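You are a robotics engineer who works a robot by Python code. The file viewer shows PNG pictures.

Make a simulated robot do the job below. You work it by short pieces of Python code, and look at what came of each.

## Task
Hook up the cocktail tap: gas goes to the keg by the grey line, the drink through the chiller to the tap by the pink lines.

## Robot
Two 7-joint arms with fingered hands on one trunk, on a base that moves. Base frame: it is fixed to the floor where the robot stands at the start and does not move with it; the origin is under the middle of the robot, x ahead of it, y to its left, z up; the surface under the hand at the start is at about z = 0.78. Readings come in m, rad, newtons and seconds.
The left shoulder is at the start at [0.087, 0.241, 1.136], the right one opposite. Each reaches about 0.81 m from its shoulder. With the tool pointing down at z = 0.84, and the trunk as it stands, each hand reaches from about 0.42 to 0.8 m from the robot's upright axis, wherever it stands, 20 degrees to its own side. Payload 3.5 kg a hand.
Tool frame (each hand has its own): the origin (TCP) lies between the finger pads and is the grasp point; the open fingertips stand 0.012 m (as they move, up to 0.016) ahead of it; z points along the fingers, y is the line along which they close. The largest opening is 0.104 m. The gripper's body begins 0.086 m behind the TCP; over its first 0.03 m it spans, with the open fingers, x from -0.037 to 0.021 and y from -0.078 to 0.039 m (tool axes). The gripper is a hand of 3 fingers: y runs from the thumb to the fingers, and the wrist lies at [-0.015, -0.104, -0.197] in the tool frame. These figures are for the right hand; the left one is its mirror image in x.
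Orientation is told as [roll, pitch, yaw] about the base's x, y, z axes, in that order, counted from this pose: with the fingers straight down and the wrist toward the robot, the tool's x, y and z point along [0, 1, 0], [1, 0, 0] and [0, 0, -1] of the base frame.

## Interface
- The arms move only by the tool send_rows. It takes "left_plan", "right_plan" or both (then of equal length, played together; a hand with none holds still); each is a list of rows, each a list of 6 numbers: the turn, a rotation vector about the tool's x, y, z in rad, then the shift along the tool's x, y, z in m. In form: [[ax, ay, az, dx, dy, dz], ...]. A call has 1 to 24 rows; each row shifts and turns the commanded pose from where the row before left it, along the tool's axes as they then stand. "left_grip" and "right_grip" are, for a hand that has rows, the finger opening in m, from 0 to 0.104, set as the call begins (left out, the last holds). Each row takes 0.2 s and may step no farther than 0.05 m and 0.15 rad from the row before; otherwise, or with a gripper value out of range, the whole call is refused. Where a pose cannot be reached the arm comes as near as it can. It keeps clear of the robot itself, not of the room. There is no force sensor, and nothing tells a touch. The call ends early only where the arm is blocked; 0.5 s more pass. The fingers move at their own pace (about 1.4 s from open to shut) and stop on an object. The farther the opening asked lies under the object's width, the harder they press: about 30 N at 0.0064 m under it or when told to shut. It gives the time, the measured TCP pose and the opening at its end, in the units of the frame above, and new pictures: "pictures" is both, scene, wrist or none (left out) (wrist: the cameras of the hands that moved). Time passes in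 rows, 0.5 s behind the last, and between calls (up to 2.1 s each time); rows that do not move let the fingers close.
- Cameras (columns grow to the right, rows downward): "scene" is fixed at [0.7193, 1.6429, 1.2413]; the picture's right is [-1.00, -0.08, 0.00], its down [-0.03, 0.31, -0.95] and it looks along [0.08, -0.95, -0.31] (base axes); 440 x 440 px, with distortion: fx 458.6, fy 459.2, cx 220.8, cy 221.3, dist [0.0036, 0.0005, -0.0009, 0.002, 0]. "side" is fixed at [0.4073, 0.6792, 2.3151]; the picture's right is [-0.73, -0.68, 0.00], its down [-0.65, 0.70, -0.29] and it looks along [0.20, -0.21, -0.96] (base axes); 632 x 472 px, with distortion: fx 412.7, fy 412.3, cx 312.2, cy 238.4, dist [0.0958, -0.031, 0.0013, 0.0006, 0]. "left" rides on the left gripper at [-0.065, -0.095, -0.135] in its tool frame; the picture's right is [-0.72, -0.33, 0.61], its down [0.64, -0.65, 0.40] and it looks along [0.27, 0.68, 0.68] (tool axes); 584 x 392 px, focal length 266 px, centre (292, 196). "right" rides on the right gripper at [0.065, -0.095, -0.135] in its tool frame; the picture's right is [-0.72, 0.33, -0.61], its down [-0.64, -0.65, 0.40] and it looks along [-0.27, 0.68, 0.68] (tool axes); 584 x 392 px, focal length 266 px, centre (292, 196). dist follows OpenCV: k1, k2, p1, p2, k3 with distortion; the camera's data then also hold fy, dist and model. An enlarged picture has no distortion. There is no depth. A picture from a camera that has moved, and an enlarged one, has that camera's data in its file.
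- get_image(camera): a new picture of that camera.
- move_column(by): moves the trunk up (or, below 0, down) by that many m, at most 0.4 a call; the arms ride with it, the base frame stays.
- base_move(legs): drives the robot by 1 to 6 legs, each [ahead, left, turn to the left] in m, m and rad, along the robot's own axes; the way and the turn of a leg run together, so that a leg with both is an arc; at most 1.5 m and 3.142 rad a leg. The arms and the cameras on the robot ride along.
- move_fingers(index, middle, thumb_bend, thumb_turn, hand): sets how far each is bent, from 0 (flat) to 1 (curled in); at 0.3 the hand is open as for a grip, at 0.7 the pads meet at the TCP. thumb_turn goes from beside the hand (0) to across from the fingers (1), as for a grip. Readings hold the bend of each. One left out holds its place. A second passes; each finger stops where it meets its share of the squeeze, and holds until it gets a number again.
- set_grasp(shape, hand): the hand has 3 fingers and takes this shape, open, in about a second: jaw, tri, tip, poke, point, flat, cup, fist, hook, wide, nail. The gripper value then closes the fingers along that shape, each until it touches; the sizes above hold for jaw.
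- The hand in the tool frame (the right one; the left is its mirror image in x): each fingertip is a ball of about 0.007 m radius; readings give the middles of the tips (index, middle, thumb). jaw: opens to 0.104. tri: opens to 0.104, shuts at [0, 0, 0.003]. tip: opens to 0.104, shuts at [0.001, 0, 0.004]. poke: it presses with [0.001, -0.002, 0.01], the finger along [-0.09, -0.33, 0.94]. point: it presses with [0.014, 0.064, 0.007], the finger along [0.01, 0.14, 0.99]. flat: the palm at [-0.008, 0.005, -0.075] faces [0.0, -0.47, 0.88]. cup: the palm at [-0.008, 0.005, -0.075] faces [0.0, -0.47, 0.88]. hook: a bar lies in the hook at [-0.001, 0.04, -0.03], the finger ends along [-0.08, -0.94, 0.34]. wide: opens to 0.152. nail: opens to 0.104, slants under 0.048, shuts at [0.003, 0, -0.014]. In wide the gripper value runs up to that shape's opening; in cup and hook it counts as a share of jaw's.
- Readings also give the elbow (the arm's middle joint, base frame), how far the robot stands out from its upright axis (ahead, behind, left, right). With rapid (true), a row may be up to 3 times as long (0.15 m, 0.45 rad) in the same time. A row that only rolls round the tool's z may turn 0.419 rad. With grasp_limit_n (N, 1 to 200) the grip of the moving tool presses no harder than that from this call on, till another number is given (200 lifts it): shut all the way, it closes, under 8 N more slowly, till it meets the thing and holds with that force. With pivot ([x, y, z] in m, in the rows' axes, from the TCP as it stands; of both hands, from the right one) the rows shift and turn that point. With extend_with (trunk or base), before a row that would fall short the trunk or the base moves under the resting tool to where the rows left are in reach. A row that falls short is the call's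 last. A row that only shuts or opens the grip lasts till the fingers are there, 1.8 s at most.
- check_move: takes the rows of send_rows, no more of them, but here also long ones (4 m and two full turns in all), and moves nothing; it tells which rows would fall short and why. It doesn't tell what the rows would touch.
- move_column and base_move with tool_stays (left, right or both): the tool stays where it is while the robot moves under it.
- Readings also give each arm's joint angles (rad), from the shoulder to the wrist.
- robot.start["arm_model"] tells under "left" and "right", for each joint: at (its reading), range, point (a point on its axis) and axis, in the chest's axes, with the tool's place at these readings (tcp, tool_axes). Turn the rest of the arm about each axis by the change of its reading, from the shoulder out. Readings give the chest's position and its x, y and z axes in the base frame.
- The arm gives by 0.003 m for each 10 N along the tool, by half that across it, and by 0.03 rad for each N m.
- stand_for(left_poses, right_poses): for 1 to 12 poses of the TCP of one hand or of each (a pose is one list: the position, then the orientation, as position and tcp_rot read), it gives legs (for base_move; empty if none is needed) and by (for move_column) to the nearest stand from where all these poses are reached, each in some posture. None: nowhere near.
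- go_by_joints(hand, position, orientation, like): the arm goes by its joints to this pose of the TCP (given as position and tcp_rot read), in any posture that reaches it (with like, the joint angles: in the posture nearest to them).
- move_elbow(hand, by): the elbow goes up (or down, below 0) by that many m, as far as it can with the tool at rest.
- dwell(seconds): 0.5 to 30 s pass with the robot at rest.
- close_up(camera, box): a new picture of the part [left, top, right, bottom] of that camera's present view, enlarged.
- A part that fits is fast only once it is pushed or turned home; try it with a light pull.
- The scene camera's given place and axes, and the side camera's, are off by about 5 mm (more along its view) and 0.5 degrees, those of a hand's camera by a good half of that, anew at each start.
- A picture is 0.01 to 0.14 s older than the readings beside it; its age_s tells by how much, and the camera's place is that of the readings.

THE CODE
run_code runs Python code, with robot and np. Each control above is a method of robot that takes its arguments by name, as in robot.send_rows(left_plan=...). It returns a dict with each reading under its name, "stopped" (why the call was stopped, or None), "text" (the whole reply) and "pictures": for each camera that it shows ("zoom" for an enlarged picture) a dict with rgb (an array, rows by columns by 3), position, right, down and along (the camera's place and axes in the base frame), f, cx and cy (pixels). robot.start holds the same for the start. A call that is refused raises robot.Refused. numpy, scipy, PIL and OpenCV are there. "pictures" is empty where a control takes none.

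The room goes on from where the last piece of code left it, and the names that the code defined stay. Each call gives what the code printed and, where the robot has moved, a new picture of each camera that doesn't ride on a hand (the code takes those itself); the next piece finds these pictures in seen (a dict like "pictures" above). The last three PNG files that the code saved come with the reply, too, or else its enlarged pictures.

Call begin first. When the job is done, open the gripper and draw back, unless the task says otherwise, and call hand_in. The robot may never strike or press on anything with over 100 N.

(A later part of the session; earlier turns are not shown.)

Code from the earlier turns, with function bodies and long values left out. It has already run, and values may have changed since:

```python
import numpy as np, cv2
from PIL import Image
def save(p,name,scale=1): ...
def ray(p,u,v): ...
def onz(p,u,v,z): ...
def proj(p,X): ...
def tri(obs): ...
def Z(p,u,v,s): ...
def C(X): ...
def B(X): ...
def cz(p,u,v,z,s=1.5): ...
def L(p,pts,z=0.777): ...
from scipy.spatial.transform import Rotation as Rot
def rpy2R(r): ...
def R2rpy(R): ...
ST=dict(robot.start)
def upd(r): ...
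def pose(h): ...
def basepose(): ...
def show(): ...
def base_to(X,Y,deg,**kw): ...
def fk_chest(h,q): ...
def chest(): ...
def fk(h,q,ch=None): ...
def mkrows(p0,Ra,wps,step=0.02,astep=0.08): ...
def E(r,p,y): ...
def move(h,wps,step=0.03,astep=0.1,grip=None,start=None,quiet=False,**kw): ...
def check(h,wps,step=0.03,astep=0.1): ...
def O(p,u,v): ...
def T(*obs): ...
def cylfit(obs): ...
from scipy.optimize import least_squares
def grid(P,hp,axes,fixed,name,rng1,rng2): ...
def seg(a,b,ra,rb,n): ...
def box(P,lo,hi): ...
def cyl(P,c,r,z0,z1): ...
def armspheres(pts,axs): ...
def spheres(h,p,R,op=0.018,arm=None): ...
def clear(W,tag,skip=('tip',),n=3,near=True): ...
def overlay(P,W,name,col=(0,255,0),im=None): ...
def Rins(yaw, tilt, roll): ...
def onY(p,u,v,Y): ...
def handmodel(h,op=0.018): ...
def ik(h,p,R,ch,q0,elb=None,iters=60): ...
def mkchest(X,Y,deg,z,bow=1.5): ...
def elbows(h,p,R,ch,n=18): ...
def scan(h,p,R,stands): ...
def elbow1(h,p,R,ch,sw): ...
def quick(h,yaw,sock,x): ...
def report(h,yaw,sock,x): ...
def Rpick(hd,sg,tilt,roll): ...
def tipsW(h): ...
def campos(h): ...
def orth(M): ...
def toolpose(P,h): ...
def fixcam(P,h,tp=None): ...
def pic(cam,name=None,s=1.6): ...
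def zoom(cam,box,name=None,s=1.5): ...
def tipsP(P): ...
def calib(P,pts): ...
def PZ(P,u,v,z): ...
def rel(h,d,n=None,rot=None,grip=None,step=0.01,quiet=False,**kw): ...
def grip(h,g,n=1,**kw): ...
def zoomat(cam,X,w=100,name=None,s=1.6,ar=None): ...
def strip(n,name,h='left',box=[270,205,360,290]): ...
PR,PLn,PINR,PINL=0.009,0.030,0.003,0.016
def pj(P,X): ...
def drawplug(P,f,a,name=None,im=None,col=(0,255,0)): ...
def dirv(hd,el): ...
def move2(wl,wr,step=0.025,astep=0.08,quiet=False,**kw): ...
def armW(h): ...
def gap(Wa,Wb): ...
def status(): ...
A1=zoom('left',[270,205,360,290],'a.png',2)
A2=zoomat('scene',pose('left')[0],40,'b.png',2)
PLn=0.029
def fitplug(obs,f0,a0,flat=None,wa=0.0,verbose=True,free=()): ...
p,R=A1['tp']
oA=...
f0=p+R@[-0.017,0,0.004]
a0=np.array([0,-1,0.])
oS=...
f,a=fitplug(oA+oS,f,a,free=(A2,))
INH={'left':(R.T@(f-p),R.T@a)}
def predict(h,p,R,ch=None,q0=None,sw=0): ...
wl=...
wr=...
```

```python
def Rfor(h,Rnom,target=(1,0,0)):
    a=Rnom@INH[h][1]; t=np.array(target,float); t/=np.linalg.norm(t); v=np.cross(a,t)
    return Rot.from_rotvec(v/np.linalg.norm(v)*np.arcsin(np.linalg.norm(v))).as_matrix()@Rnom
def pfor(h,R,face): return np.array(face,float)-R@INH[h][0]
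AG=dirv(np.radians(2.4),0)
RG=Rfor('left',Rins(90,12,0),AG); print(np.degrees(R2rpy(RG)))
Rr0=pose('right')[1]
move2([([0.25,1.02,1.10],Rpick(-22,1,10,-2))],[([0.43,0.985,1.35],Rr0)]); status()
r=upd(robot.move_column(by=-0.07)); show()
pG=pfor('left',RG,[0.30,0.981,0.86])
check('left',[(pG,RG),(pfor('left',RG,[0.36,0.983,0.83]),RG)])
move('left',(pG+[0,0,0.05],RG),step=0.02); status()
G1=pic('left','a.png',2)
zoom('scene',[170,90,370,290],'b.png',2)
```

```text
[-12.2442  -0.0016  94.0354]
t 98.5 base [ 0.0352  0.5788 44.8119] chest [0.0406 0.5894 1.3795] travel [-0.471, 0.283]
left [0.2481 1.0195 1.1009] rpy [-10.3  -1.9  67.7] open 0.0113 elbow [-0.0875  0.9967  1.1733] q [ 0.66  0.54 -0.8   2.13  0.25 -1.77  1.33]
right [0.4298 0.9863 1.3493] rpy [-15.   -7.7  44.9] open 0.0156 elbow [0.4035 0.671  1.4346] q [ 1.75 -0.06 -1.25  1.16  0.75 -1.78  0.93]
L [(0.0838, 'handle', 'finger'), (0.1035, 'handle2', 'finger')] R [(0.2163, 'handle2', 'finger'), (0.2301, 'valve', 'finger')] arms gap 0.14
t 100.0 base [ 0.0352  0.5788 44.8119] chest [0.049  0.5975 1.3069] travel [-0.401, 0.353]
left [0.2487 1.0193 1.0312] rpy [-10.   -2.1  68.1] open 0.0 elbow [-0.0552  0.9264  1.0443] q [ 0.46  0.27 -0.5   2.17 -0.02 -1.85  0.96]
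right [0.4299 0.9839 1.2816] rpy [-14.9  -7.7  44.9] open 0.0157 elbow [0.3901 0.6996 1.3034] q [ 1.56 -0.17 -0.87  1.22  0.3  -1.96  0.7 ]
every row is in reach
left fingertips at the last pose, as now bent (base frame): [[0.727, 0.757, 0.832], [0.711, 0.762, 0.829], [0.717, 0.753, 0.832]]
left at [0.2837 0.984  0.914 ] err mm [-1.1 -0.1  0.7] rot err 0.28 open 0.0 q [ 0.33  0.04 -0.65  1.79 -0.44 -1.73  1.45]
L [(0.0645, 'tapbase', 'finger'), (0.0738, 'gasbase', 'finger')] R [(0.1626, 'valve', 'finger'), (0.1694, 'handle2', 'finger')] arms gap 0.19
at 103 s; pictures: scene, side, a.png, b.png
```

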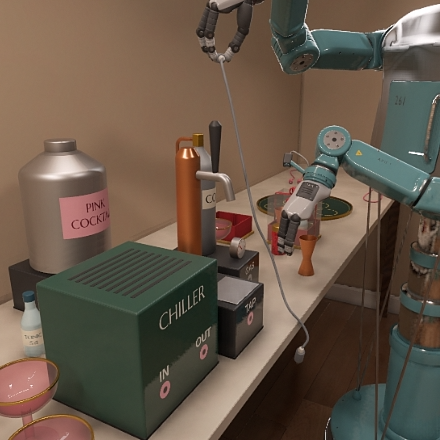

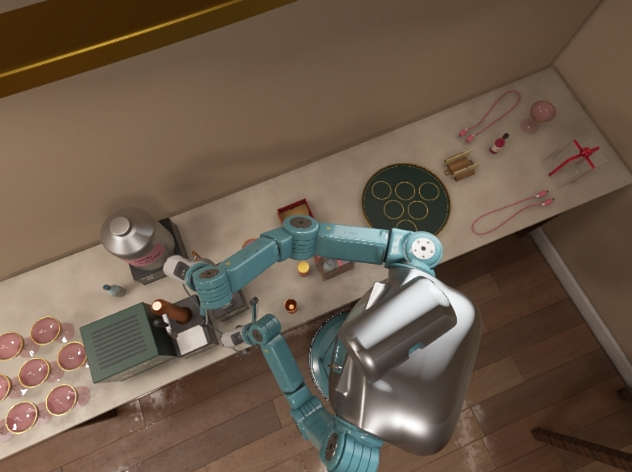

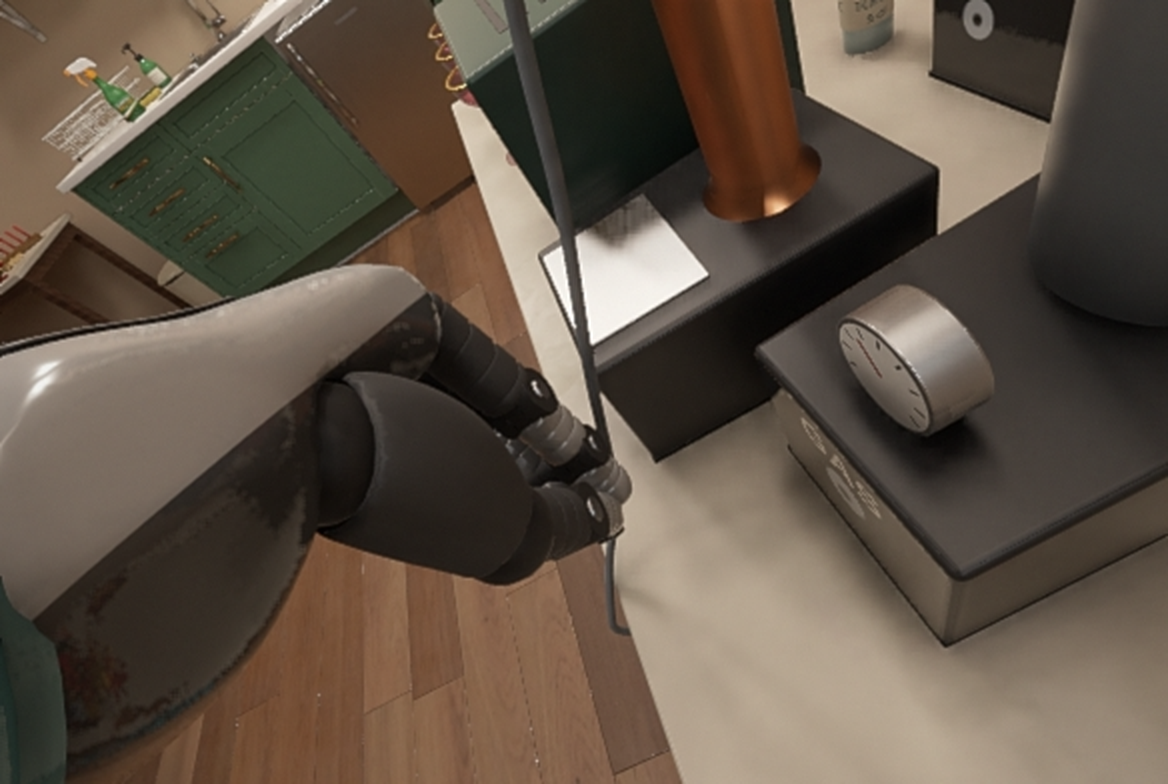

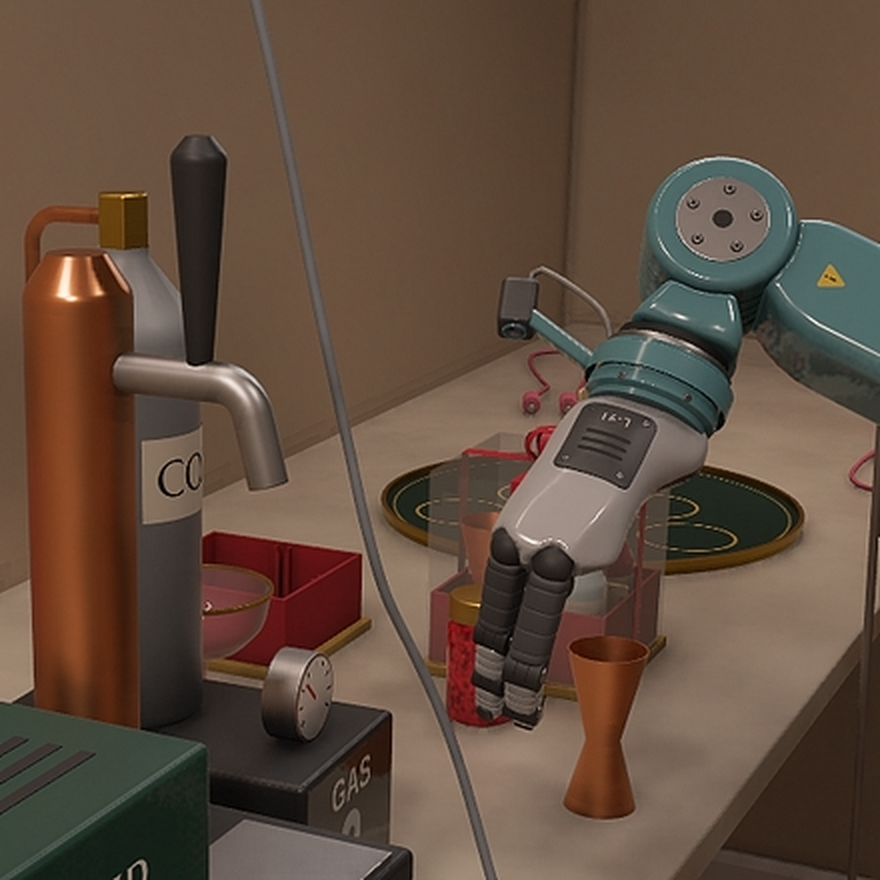

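```python
upd(robot.dwell(seconds=2))
print(ST['right_opening'],ST['right_fingertips'])
Y7=zoom('right',[240,205,330,290],'a.png',2)
Y8=zoomat('scene',pose('right')[0],40,'b.png',2)
Y9=zoom('scene',[220,250,360,390],'c.png',2)
```

```text
0.0144 [[0.0056, 0.0143, 0.004], [-0.0108, 0.0141, 0.0042], [0.0004, -0.0132, 0.0022]]
at 106 s; pictures: scene, side, a.png, b.png, c.png
```

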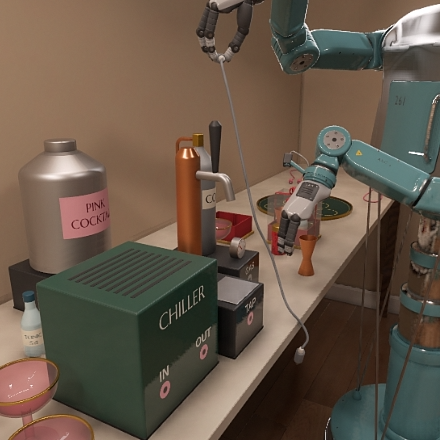

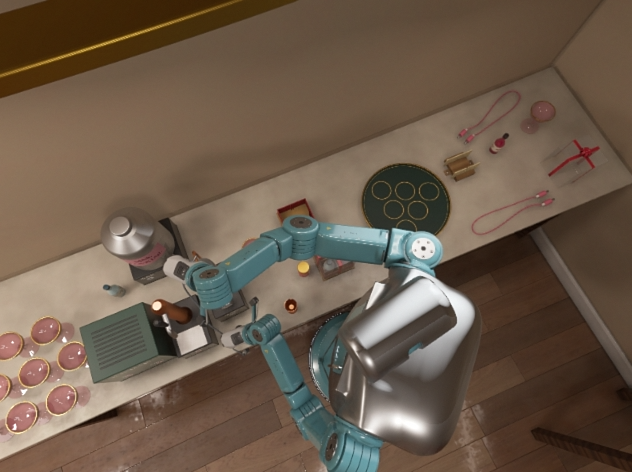

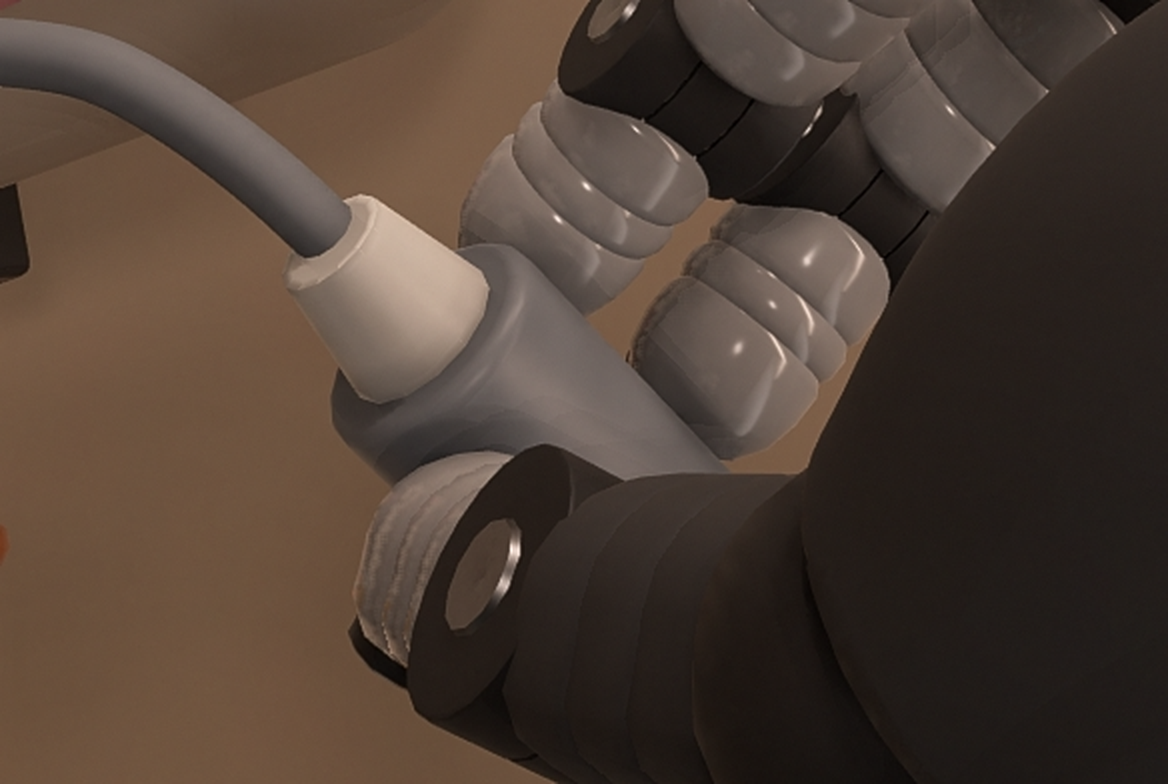

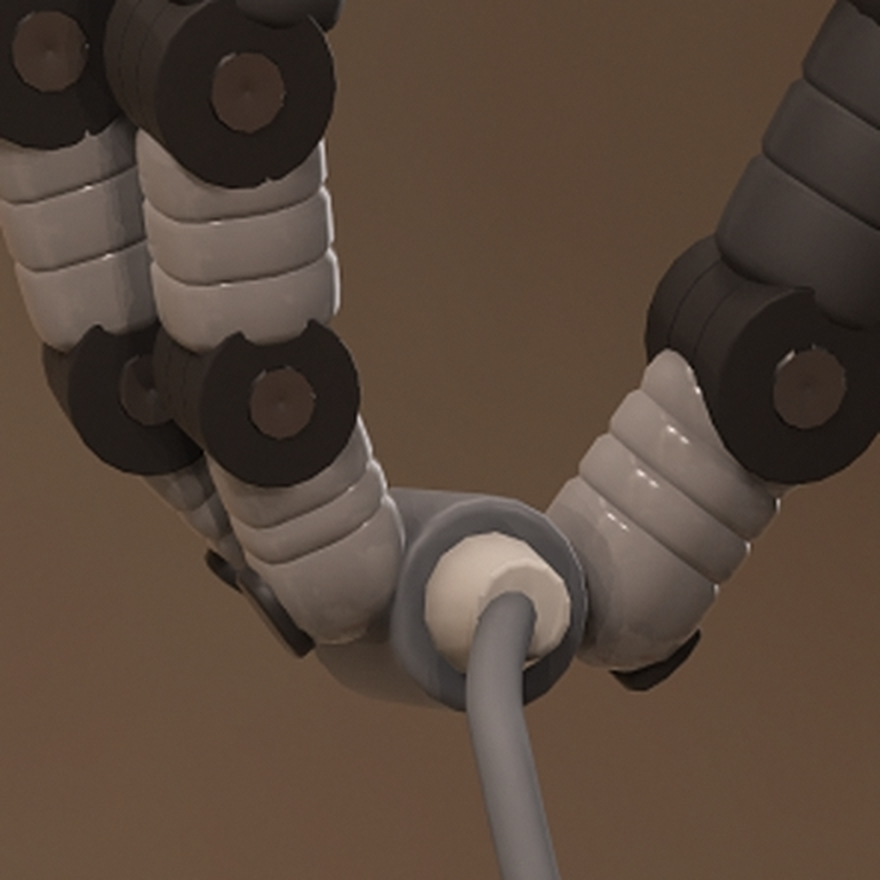

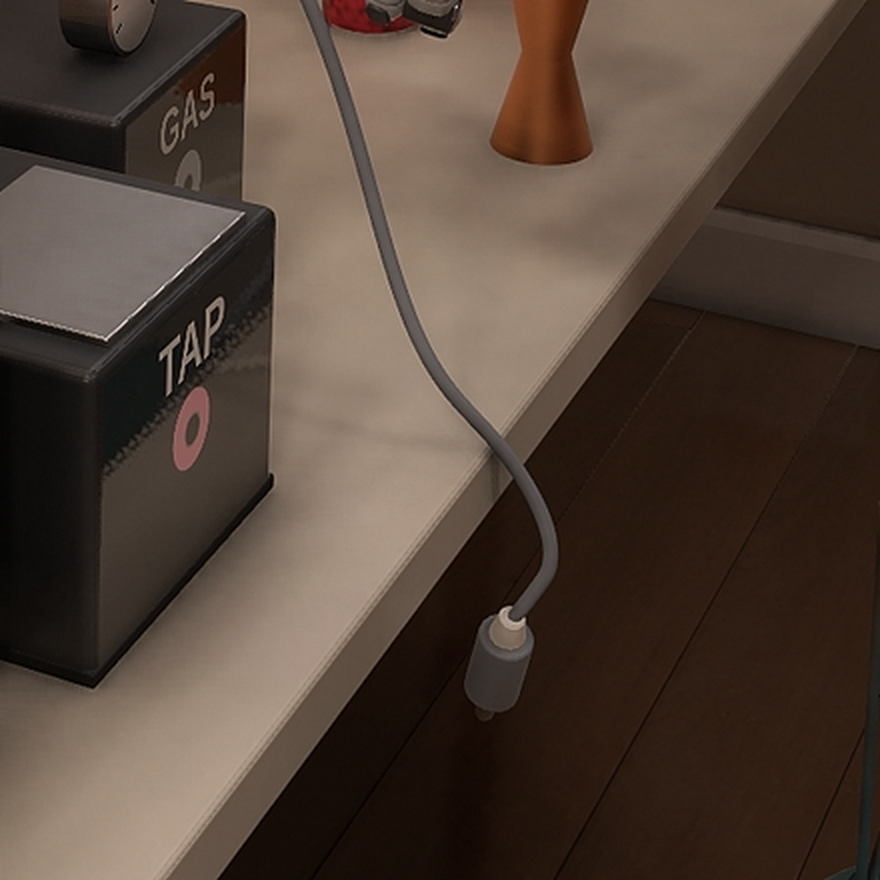

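```python
p,R=Y7['tp']
oA=[(Y7,'b',540,267),(Y7,'b',720,462),(Y7,'b',345,440),(Y7,'b',383,480),(Y7,-0.039,328,243),(Y7,'rc',333,400),(Y7,'rc',490,243)]
oS=[(Y8,'b',410,489),(Y8,'b',480,497),(Y8,'b',400,702),(Y8,'b',450,709),(Y8,-0.039,524,606),(Y8,-0.029,492,606),(Y8,'fc',318,655),(Y8,'rc',585,605),(Y8,'rc',395,625)]
f,a=fitplug(oA+oS,p+R@[-0.021,0,0.008],R@[-0.966,0,0.26],free=(Y8,)); print(R.T@(f-p),R.T@a)
drawplug(Y7,f,a,'a.png'); drawplug(Y8,f-fitplug.shift[0],a,'b.png')
INH['right']=(R.T@(f-p),R.T@a)
def gripreport(h):
    f,a=INH[h]; t=np.array(ST[h+'_fingertips'])-f; al=t@a; rad=t-np.outer(al,a); up=np.array([0,0,-1.]); up=up-a*(up@a); up/=np.linalg.norm(up)
    print(h,'along',al*1000,'above axis',rad@up*1000,'radial',np.linalg.norm(rad,axis=1)*1000)
gripreport('right')
```

```text
face [0.4443 0.9719 1.2751] axis [ 0.7198 -0.6921  0.0533] heading -43.9 elev 3.1 rms mm 0.1 shift [[-8.8837 16.1219  6.029 ]]
[-0.0168 -0.0004  0.0097] [-0.9774  0.0272  0.2098]
right along [-22.6634  -6.5981 -18.7058] above axis [0.9419 4.1846 3.6321] radial [15.3386 15.2399 12.8483]
at 106 s; pictures: a.png, b.png
```

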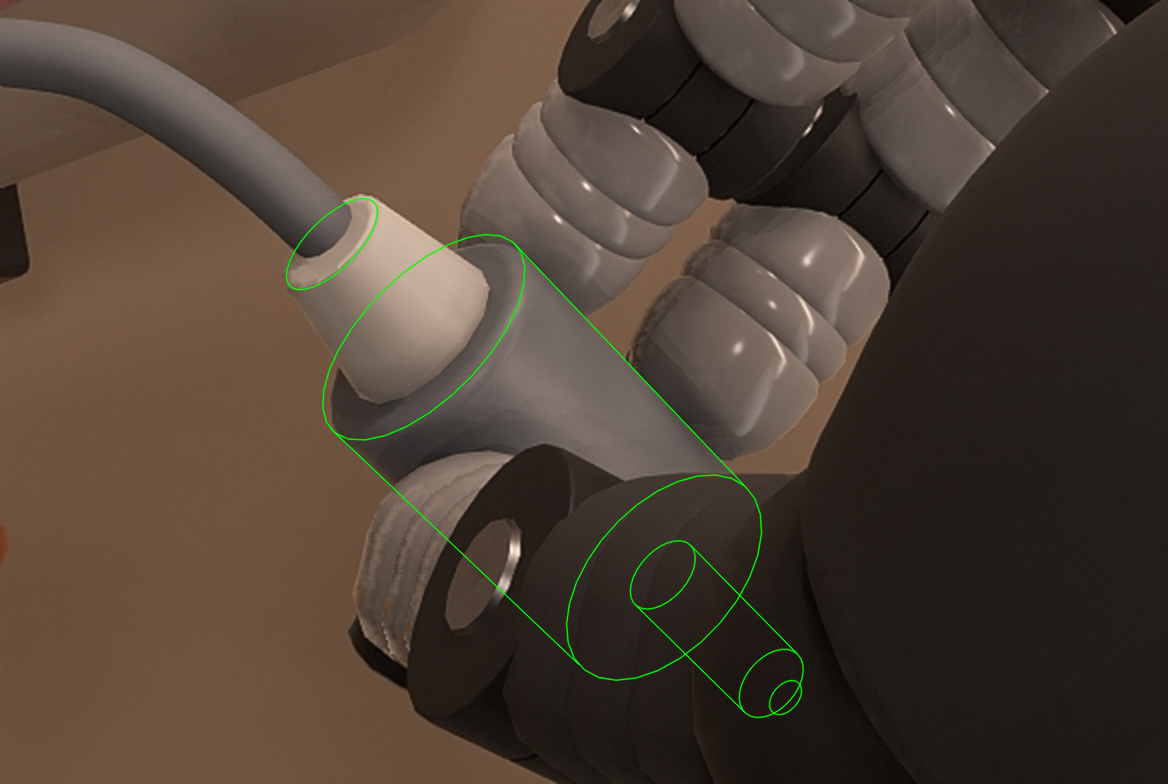

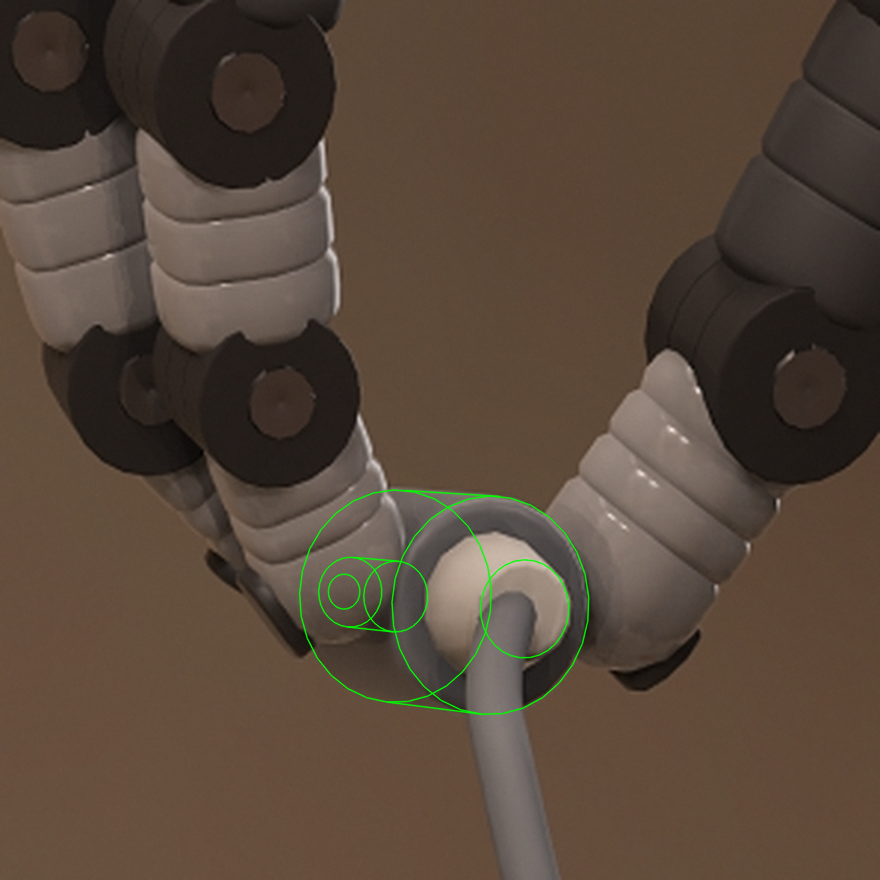

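```python
HOLD={'left':False,'right':True}
class Lost(Exception): pass
_upd=upd
def upd(r):
    _upd(r)
    for h in HOLD:
        if HOLD[h] and ST[h+'_opening']<0.007:
            HOLD[h]=False; raise Lost(h+' lost its plug, opening %s'%ST[h+'_opening'])
    return r
move('left',[([0.17,0.98,0.95],Rpick(-15,1,10,0)),([0.10,1.08,1.0],Rpick(-60,1,10,0))],grip=0.03,step=0.025); status()
Rr0=pose('right')[1]
move('right',([0.31,0.96,1.30],Rr0),step=0.01); status()
zoom('scene',[200,190,420,410],'a.png',2)
```

```text
left at [0.1    1.08   0.9989] err mm [-0.  -0.   1.1] rot err 0.21 open 0.0282 q [-0.    1.08 -0.07  2.16  1.04 -1.06  0.36]
L [(0.1704, 'handle', 'finger'), (0.1973, 'tapbase', 'finger')] R [(0.1625, 'valve', 'finger'), (0.1694, 'handle2', 'finger')] arms gap 0.302
Traceback (most recent call last):
  File "code41", line 12, in <module>
    move('right',([0.31,0.96,1.30],Rr0),step=0.01); status()
    ~~~~^^^^^^^^^^^^^^^^^^^^^^^^^^^^^^^^^^^^^^^^^^
  File "code8", line 33, in move
    r=upd(robot.send_rows(**a,**kw))
  File "code41", line 8, in upd
    HOLD[h]=False; raise Lost(h+' lost its plug, opening %s'%ST[h+'_opening'])
                   ^^^^^^^^^^^^^^^^^^^^^^^^^^^^^^^^^^^^^^^^^^^^^^^^^^^^^^^^^^^
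Lost: right lost its plug, opening 0.0
at 112 s; pictures: scene, side
```

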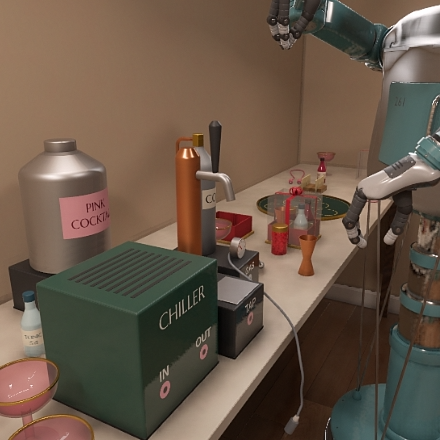

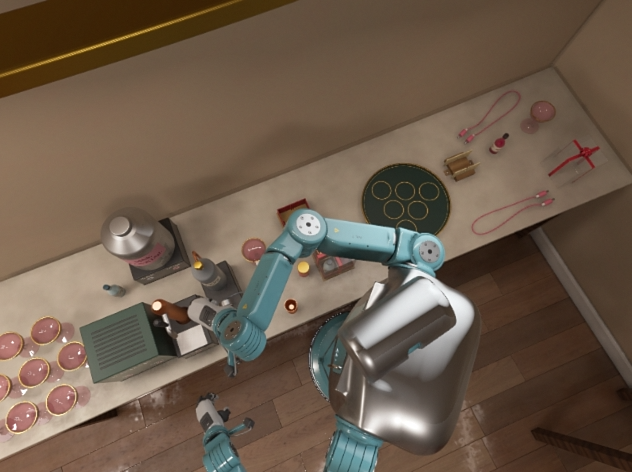

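```python
Q1=zoom('scene',[195,220,325,350],'a.png',2)
Q2=zoom('side',[180,260,290,370],'b.png',2)
Q3=pic('right','c.png',2); Q4=pic('left')
show()
```

```text
t 112.3 base [ 0.0352  0.5788 44.8119] chest [0.0493 0.5981 1.304 ] travel [-0.401, 0.353]
left [0.0997 1.08   0.9987] rpy [-10.   -0.1  29.9] open 0.0282 elbow [-0.2827  0.9826  1.1611] q [-0.    1.09 -0.07  2.17  1.04 -1.06  0.37]
right [0.3075 0.9601 1.2986] rpy [-14.9  -7.7  44.9] open 0.0 elbow [0.3695 0.6987 1.3883] q [ 1.91 -0.19 -1.26  1.37  0.93 -2.02  1.23]
at 114 s; pictures: a.png, b.png, c.png
```

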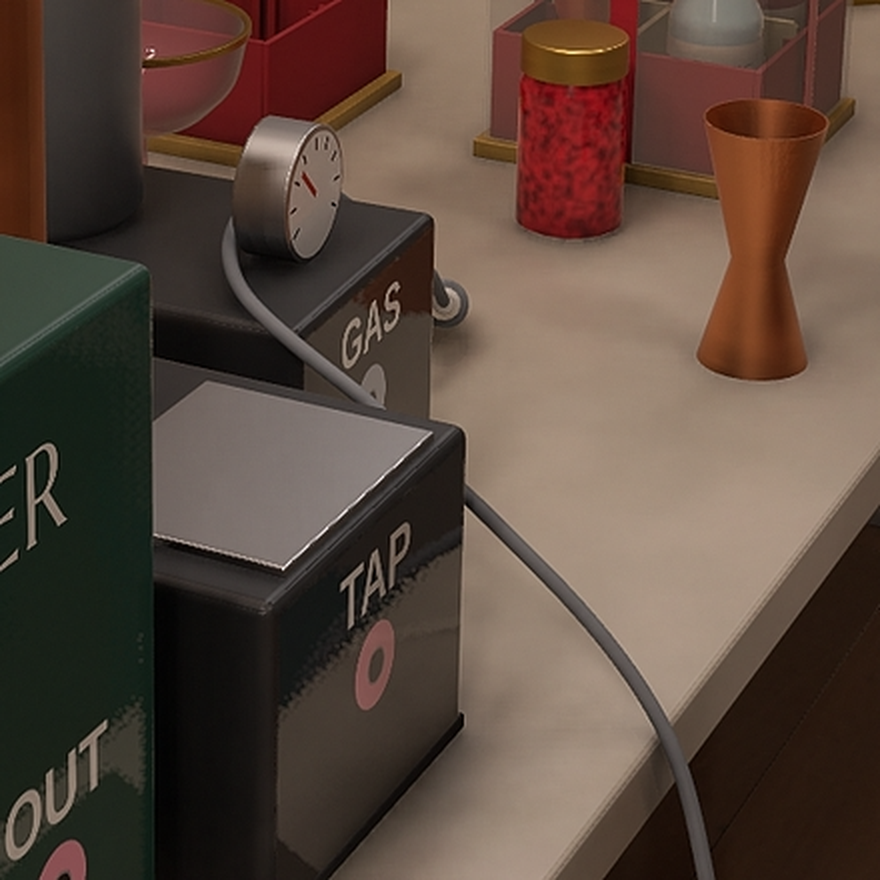

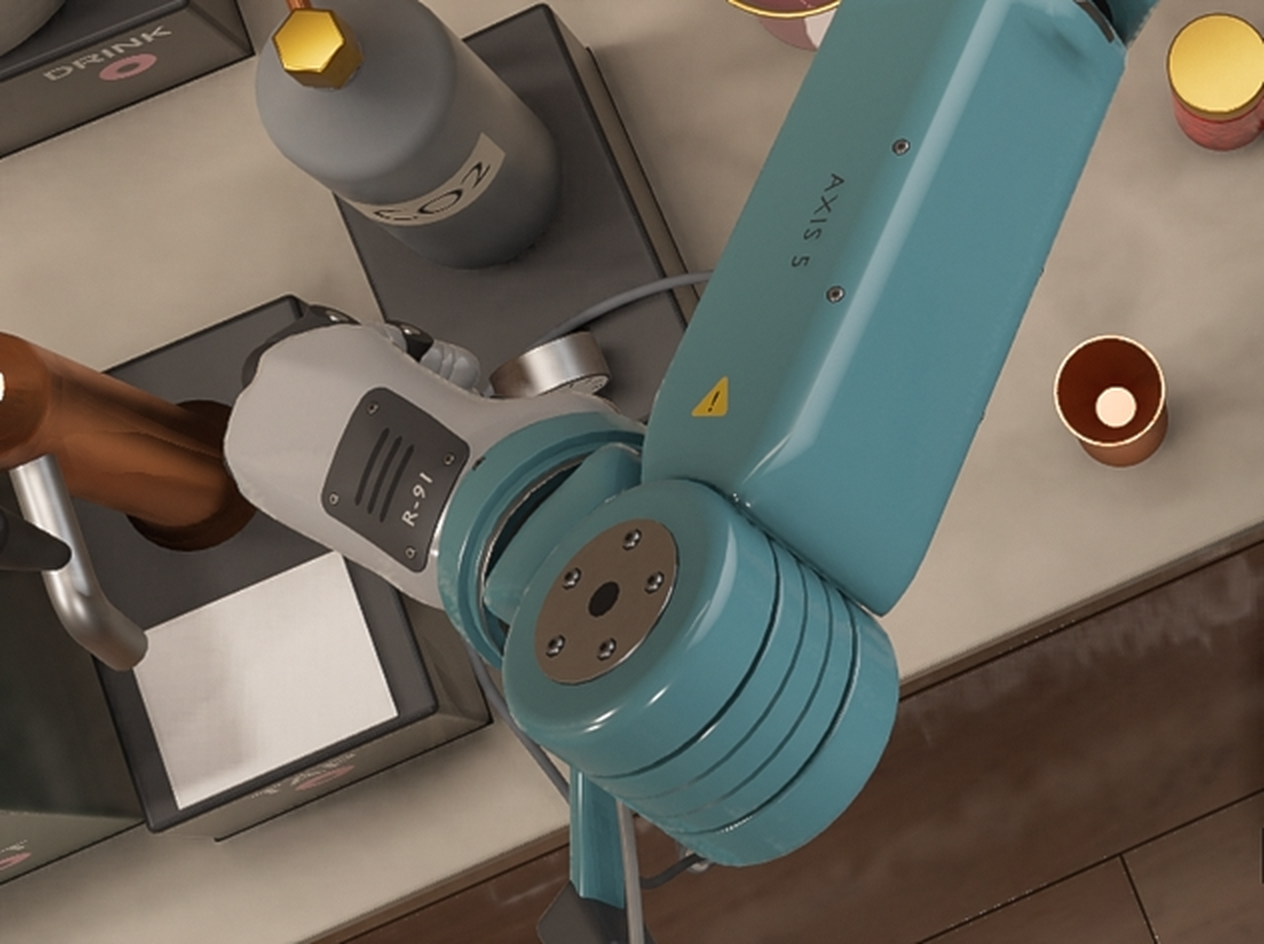

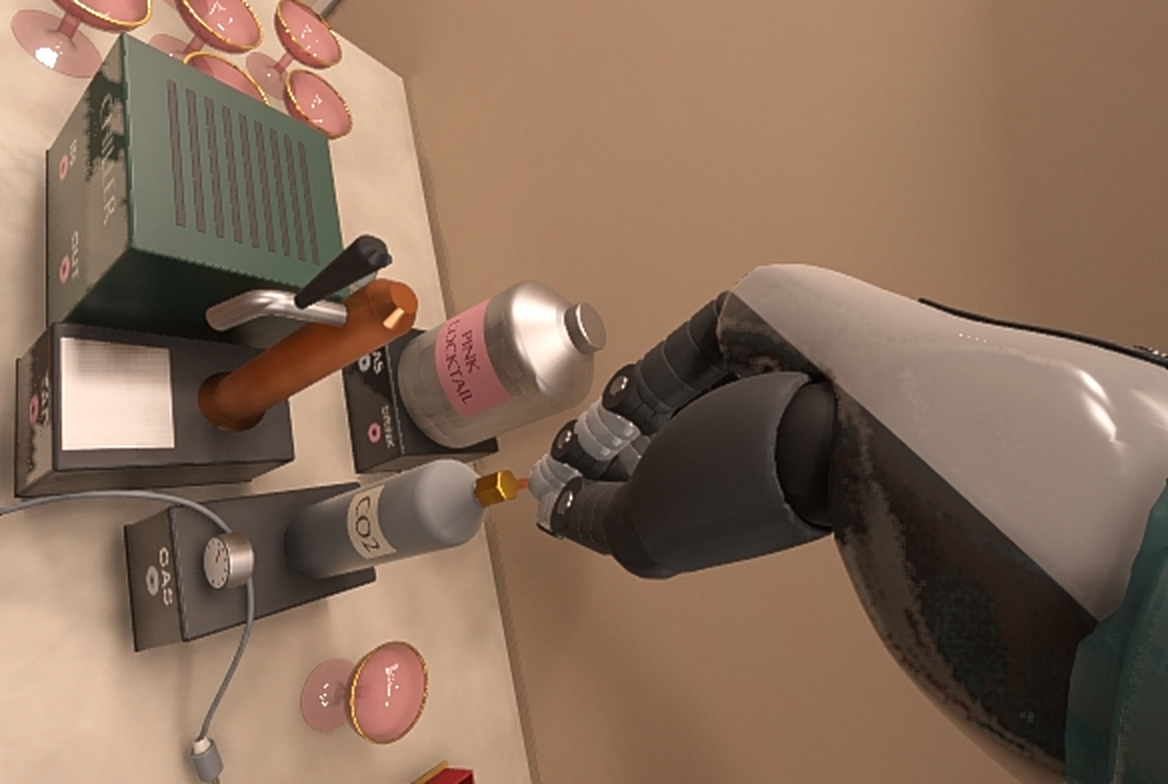

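```python
move('right',([0.36,0.85,1.22],E(0,0,0)),grip=0.05,grasp_limit_n=5)
r=upd(robot.set_grasp(shape='nail',hand='right')); print(ST['right_fingertips'],ST['right_bend'])
ims=[]
for g in(0.046,0.028,0.017,0.0):
    grip('right',g); upd(robot.dwell(seconds=1)); print(ST['right_opening'],ST['right_fingertips'])
    p,R=pose('right'); P=zoomat('scene',p+R@[0,0,-0.03],72,None,1.5); a=np.array(Image.fromarray(P['rgb']))
    P2=zoom('right',[225,170,365,310]); ims.append(np.vstack([a,cv2.resize(P2['rgb'][:,96:488],(440,440))]))
Image.fromarray(np.hstack(ims)).save('a.png')
Q5=zoom('scene',[195,220,325,350],None,2); Q6=zoom('scene',[220,300,360,440],'b.png',1.5)
Q7=zoom('side',[200,265,310,365],'c.png',1.6)
```

```text
right at [0.3607 0.8494 1.2198] err mm [-0.7  0.6  0.2] rot err 0.06 open 0.0482 q [ 2.13  0.14 -1.7   1.78  1.58 -1.88  2.31]
[[0.0004, 0.0572, 0.0029], [-0.009, -0.0027, -0.0449], [-0.0002, -0.0591, 0.0016]] [0.31, 0.92, 0.3, 0.97]
right open 0.0448 tips [[0.0015, 0.0296, -0.014], [-0.0091, -0.0044, -0.047], [0.0001, -0.0301, -0.0146]] bend [0.61, 0.93, 0.4, 1.0]
0.0448 [[0.0015, 0.0296, -0.014], [-0.0091, -0.0044, -0.047], [0.0001, -0.0301, -0.0146]]
right open 0.0287 tips [[0.0024, 0.0212, -0.0137], [-0.0091, -0.0044, -0.047], [0.0024, -0.0231, -0.0152]] bend [0.71, 0.93, 0.5, 1.0]
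0.0283 [[0.0024, 0.0212, -0.0137], [-0.0091, -0.0044, -0.047], [0.002, -0.0218, -0.0149]]
right open 0.0165 tips [[0.0035, 0.015, -0.0138], [-0.0089, -0.0042, -0.0482], [0.0028, -0.0175, -0.0149]] bend [0.73, 0.93, 0.5, 1.0]
0.0169 [[0.0037, 0.0159, -0.0142], [-0.009, -0.0045, -0.0473], [0.0022, -0.0162, -0.0149]]
right open 0.0003 tips [[0.0039, 0.0047, -0.0136], [-0.009, -0.0045, -0.0473], [0.0019, -0.0085, -0.015]] bend [0.76, 0.93, 0.5, 1.0]
0.0003 [[0.0043, 0.0035, -0.0138], [-0.009, -0.004, -0.0558], [0.0029, -0.0076, -0.0151]]
at 127 s; pictures: scene, side, a.png, b.png, c.png
```

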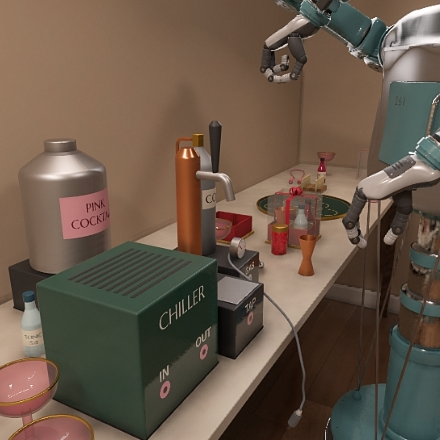

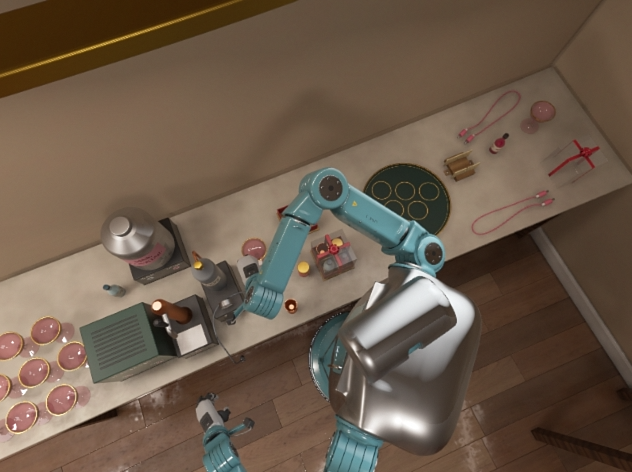

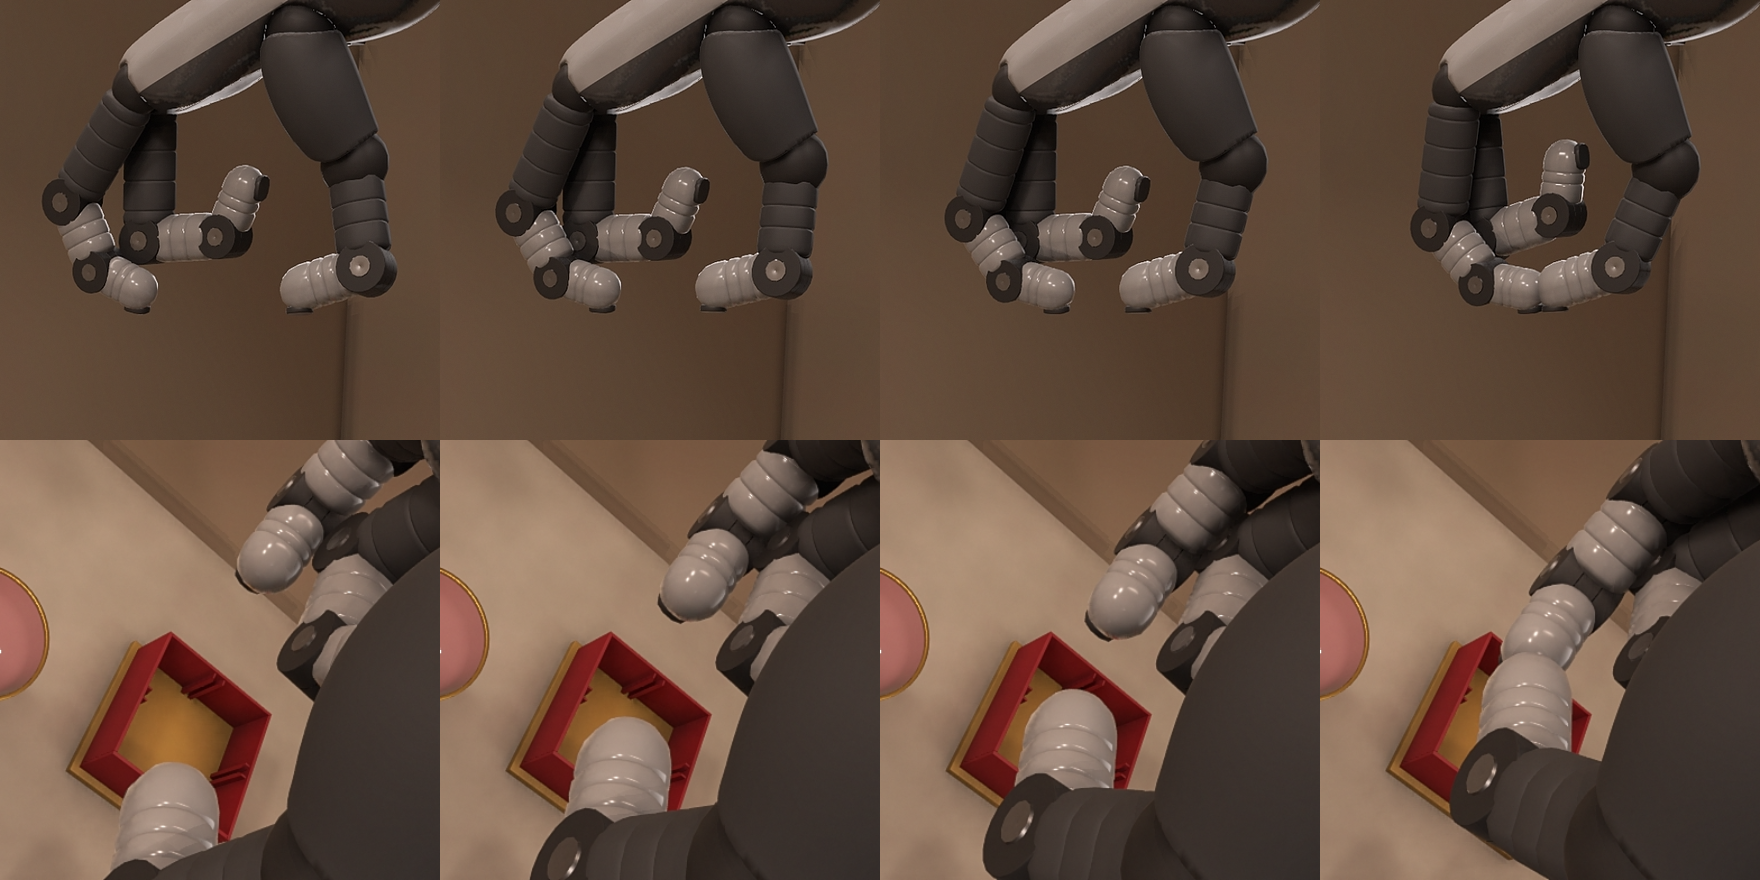

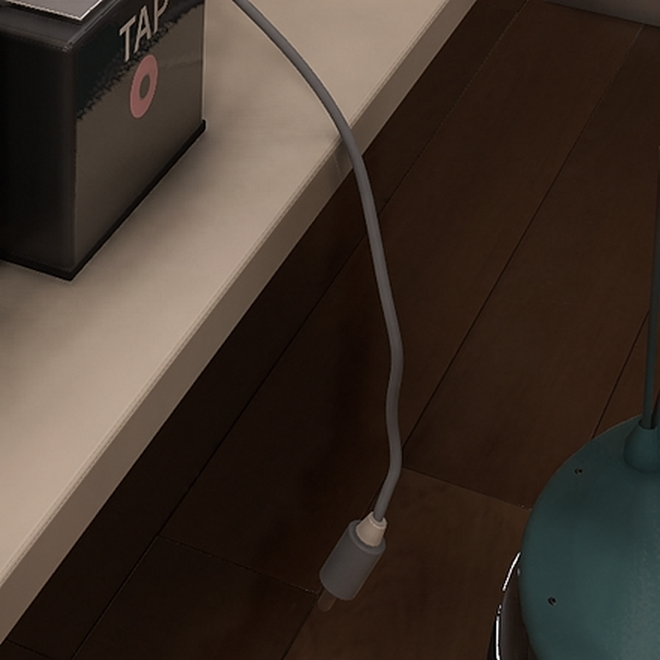

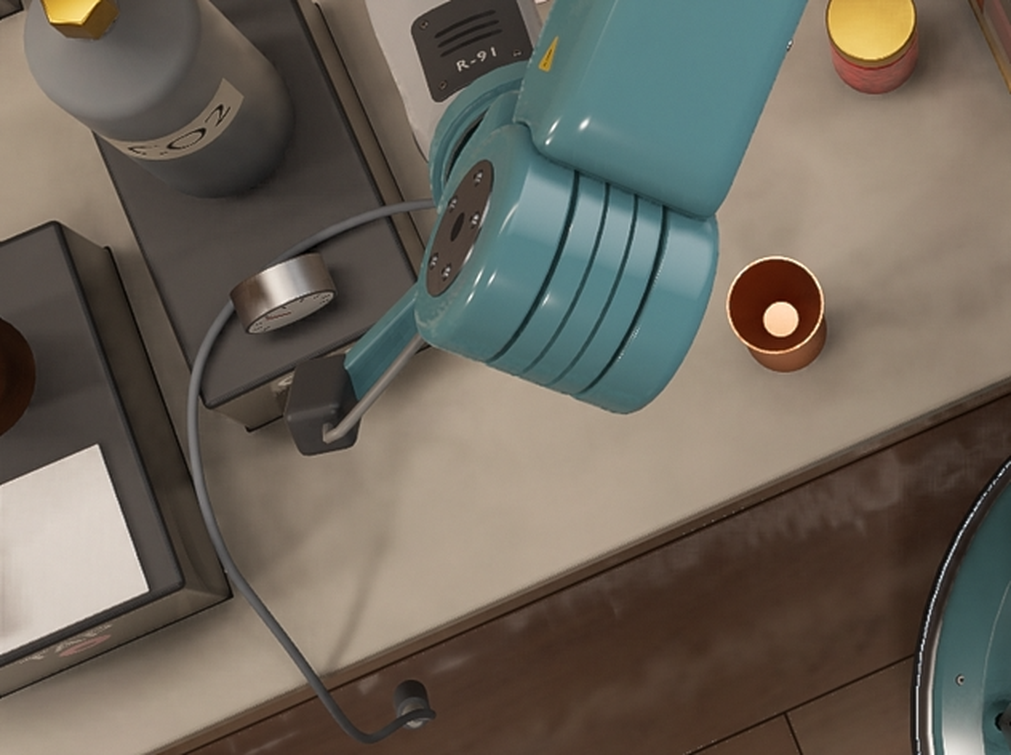

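```python
upd(robot.set_grasp(shape='jaw',hand='right'))
move('right',([0.45,0.70,1.15],E(0,0,10)),grip=0.03)
move('left',[([0.15,1.05,0.98],Rins(90,15,0)@np.eye(3) if False else Rpick(-25,1,15,0)),([0.20,1.02,0.92],Rins(90,15,0))],grip=0.04,grasp_limit_n=8); status()
upd(robot.dwell(seconds=1))
K1=pic('left','a.png',2)
K2=zoom('scene',[220,230,360,370],'b.png',2)
K3=zoom('side',[210,255,330,365],'c.png',2)
```

```text
right at [0.4497 0.7009 1.1504] err mm [ 0.3 -0.9 -0.4] rot err 0.52 open 0.0311 q [ 2.22  0.76 -2.02  2.43  1.3  -1.62  2.22]
left at [0.2008 1.0206 0.9221] err mm [-0.8 -0.6 -2.1] rot err 0.3 open 0.037 q [ 0.15  0.32 -0.53  2.1  -0.26 -1.64  1.4 ]
L [(0.0897, 'tapbase', 'finger'), (0.1243, 'handle', 'finger')] R [(0.237, 'gift', 'finger'), (0.2415, 'co2', 'finger')] arms gap 0.258
at 134 s; pictures: scene, side, a.png, b.png, c.png
```

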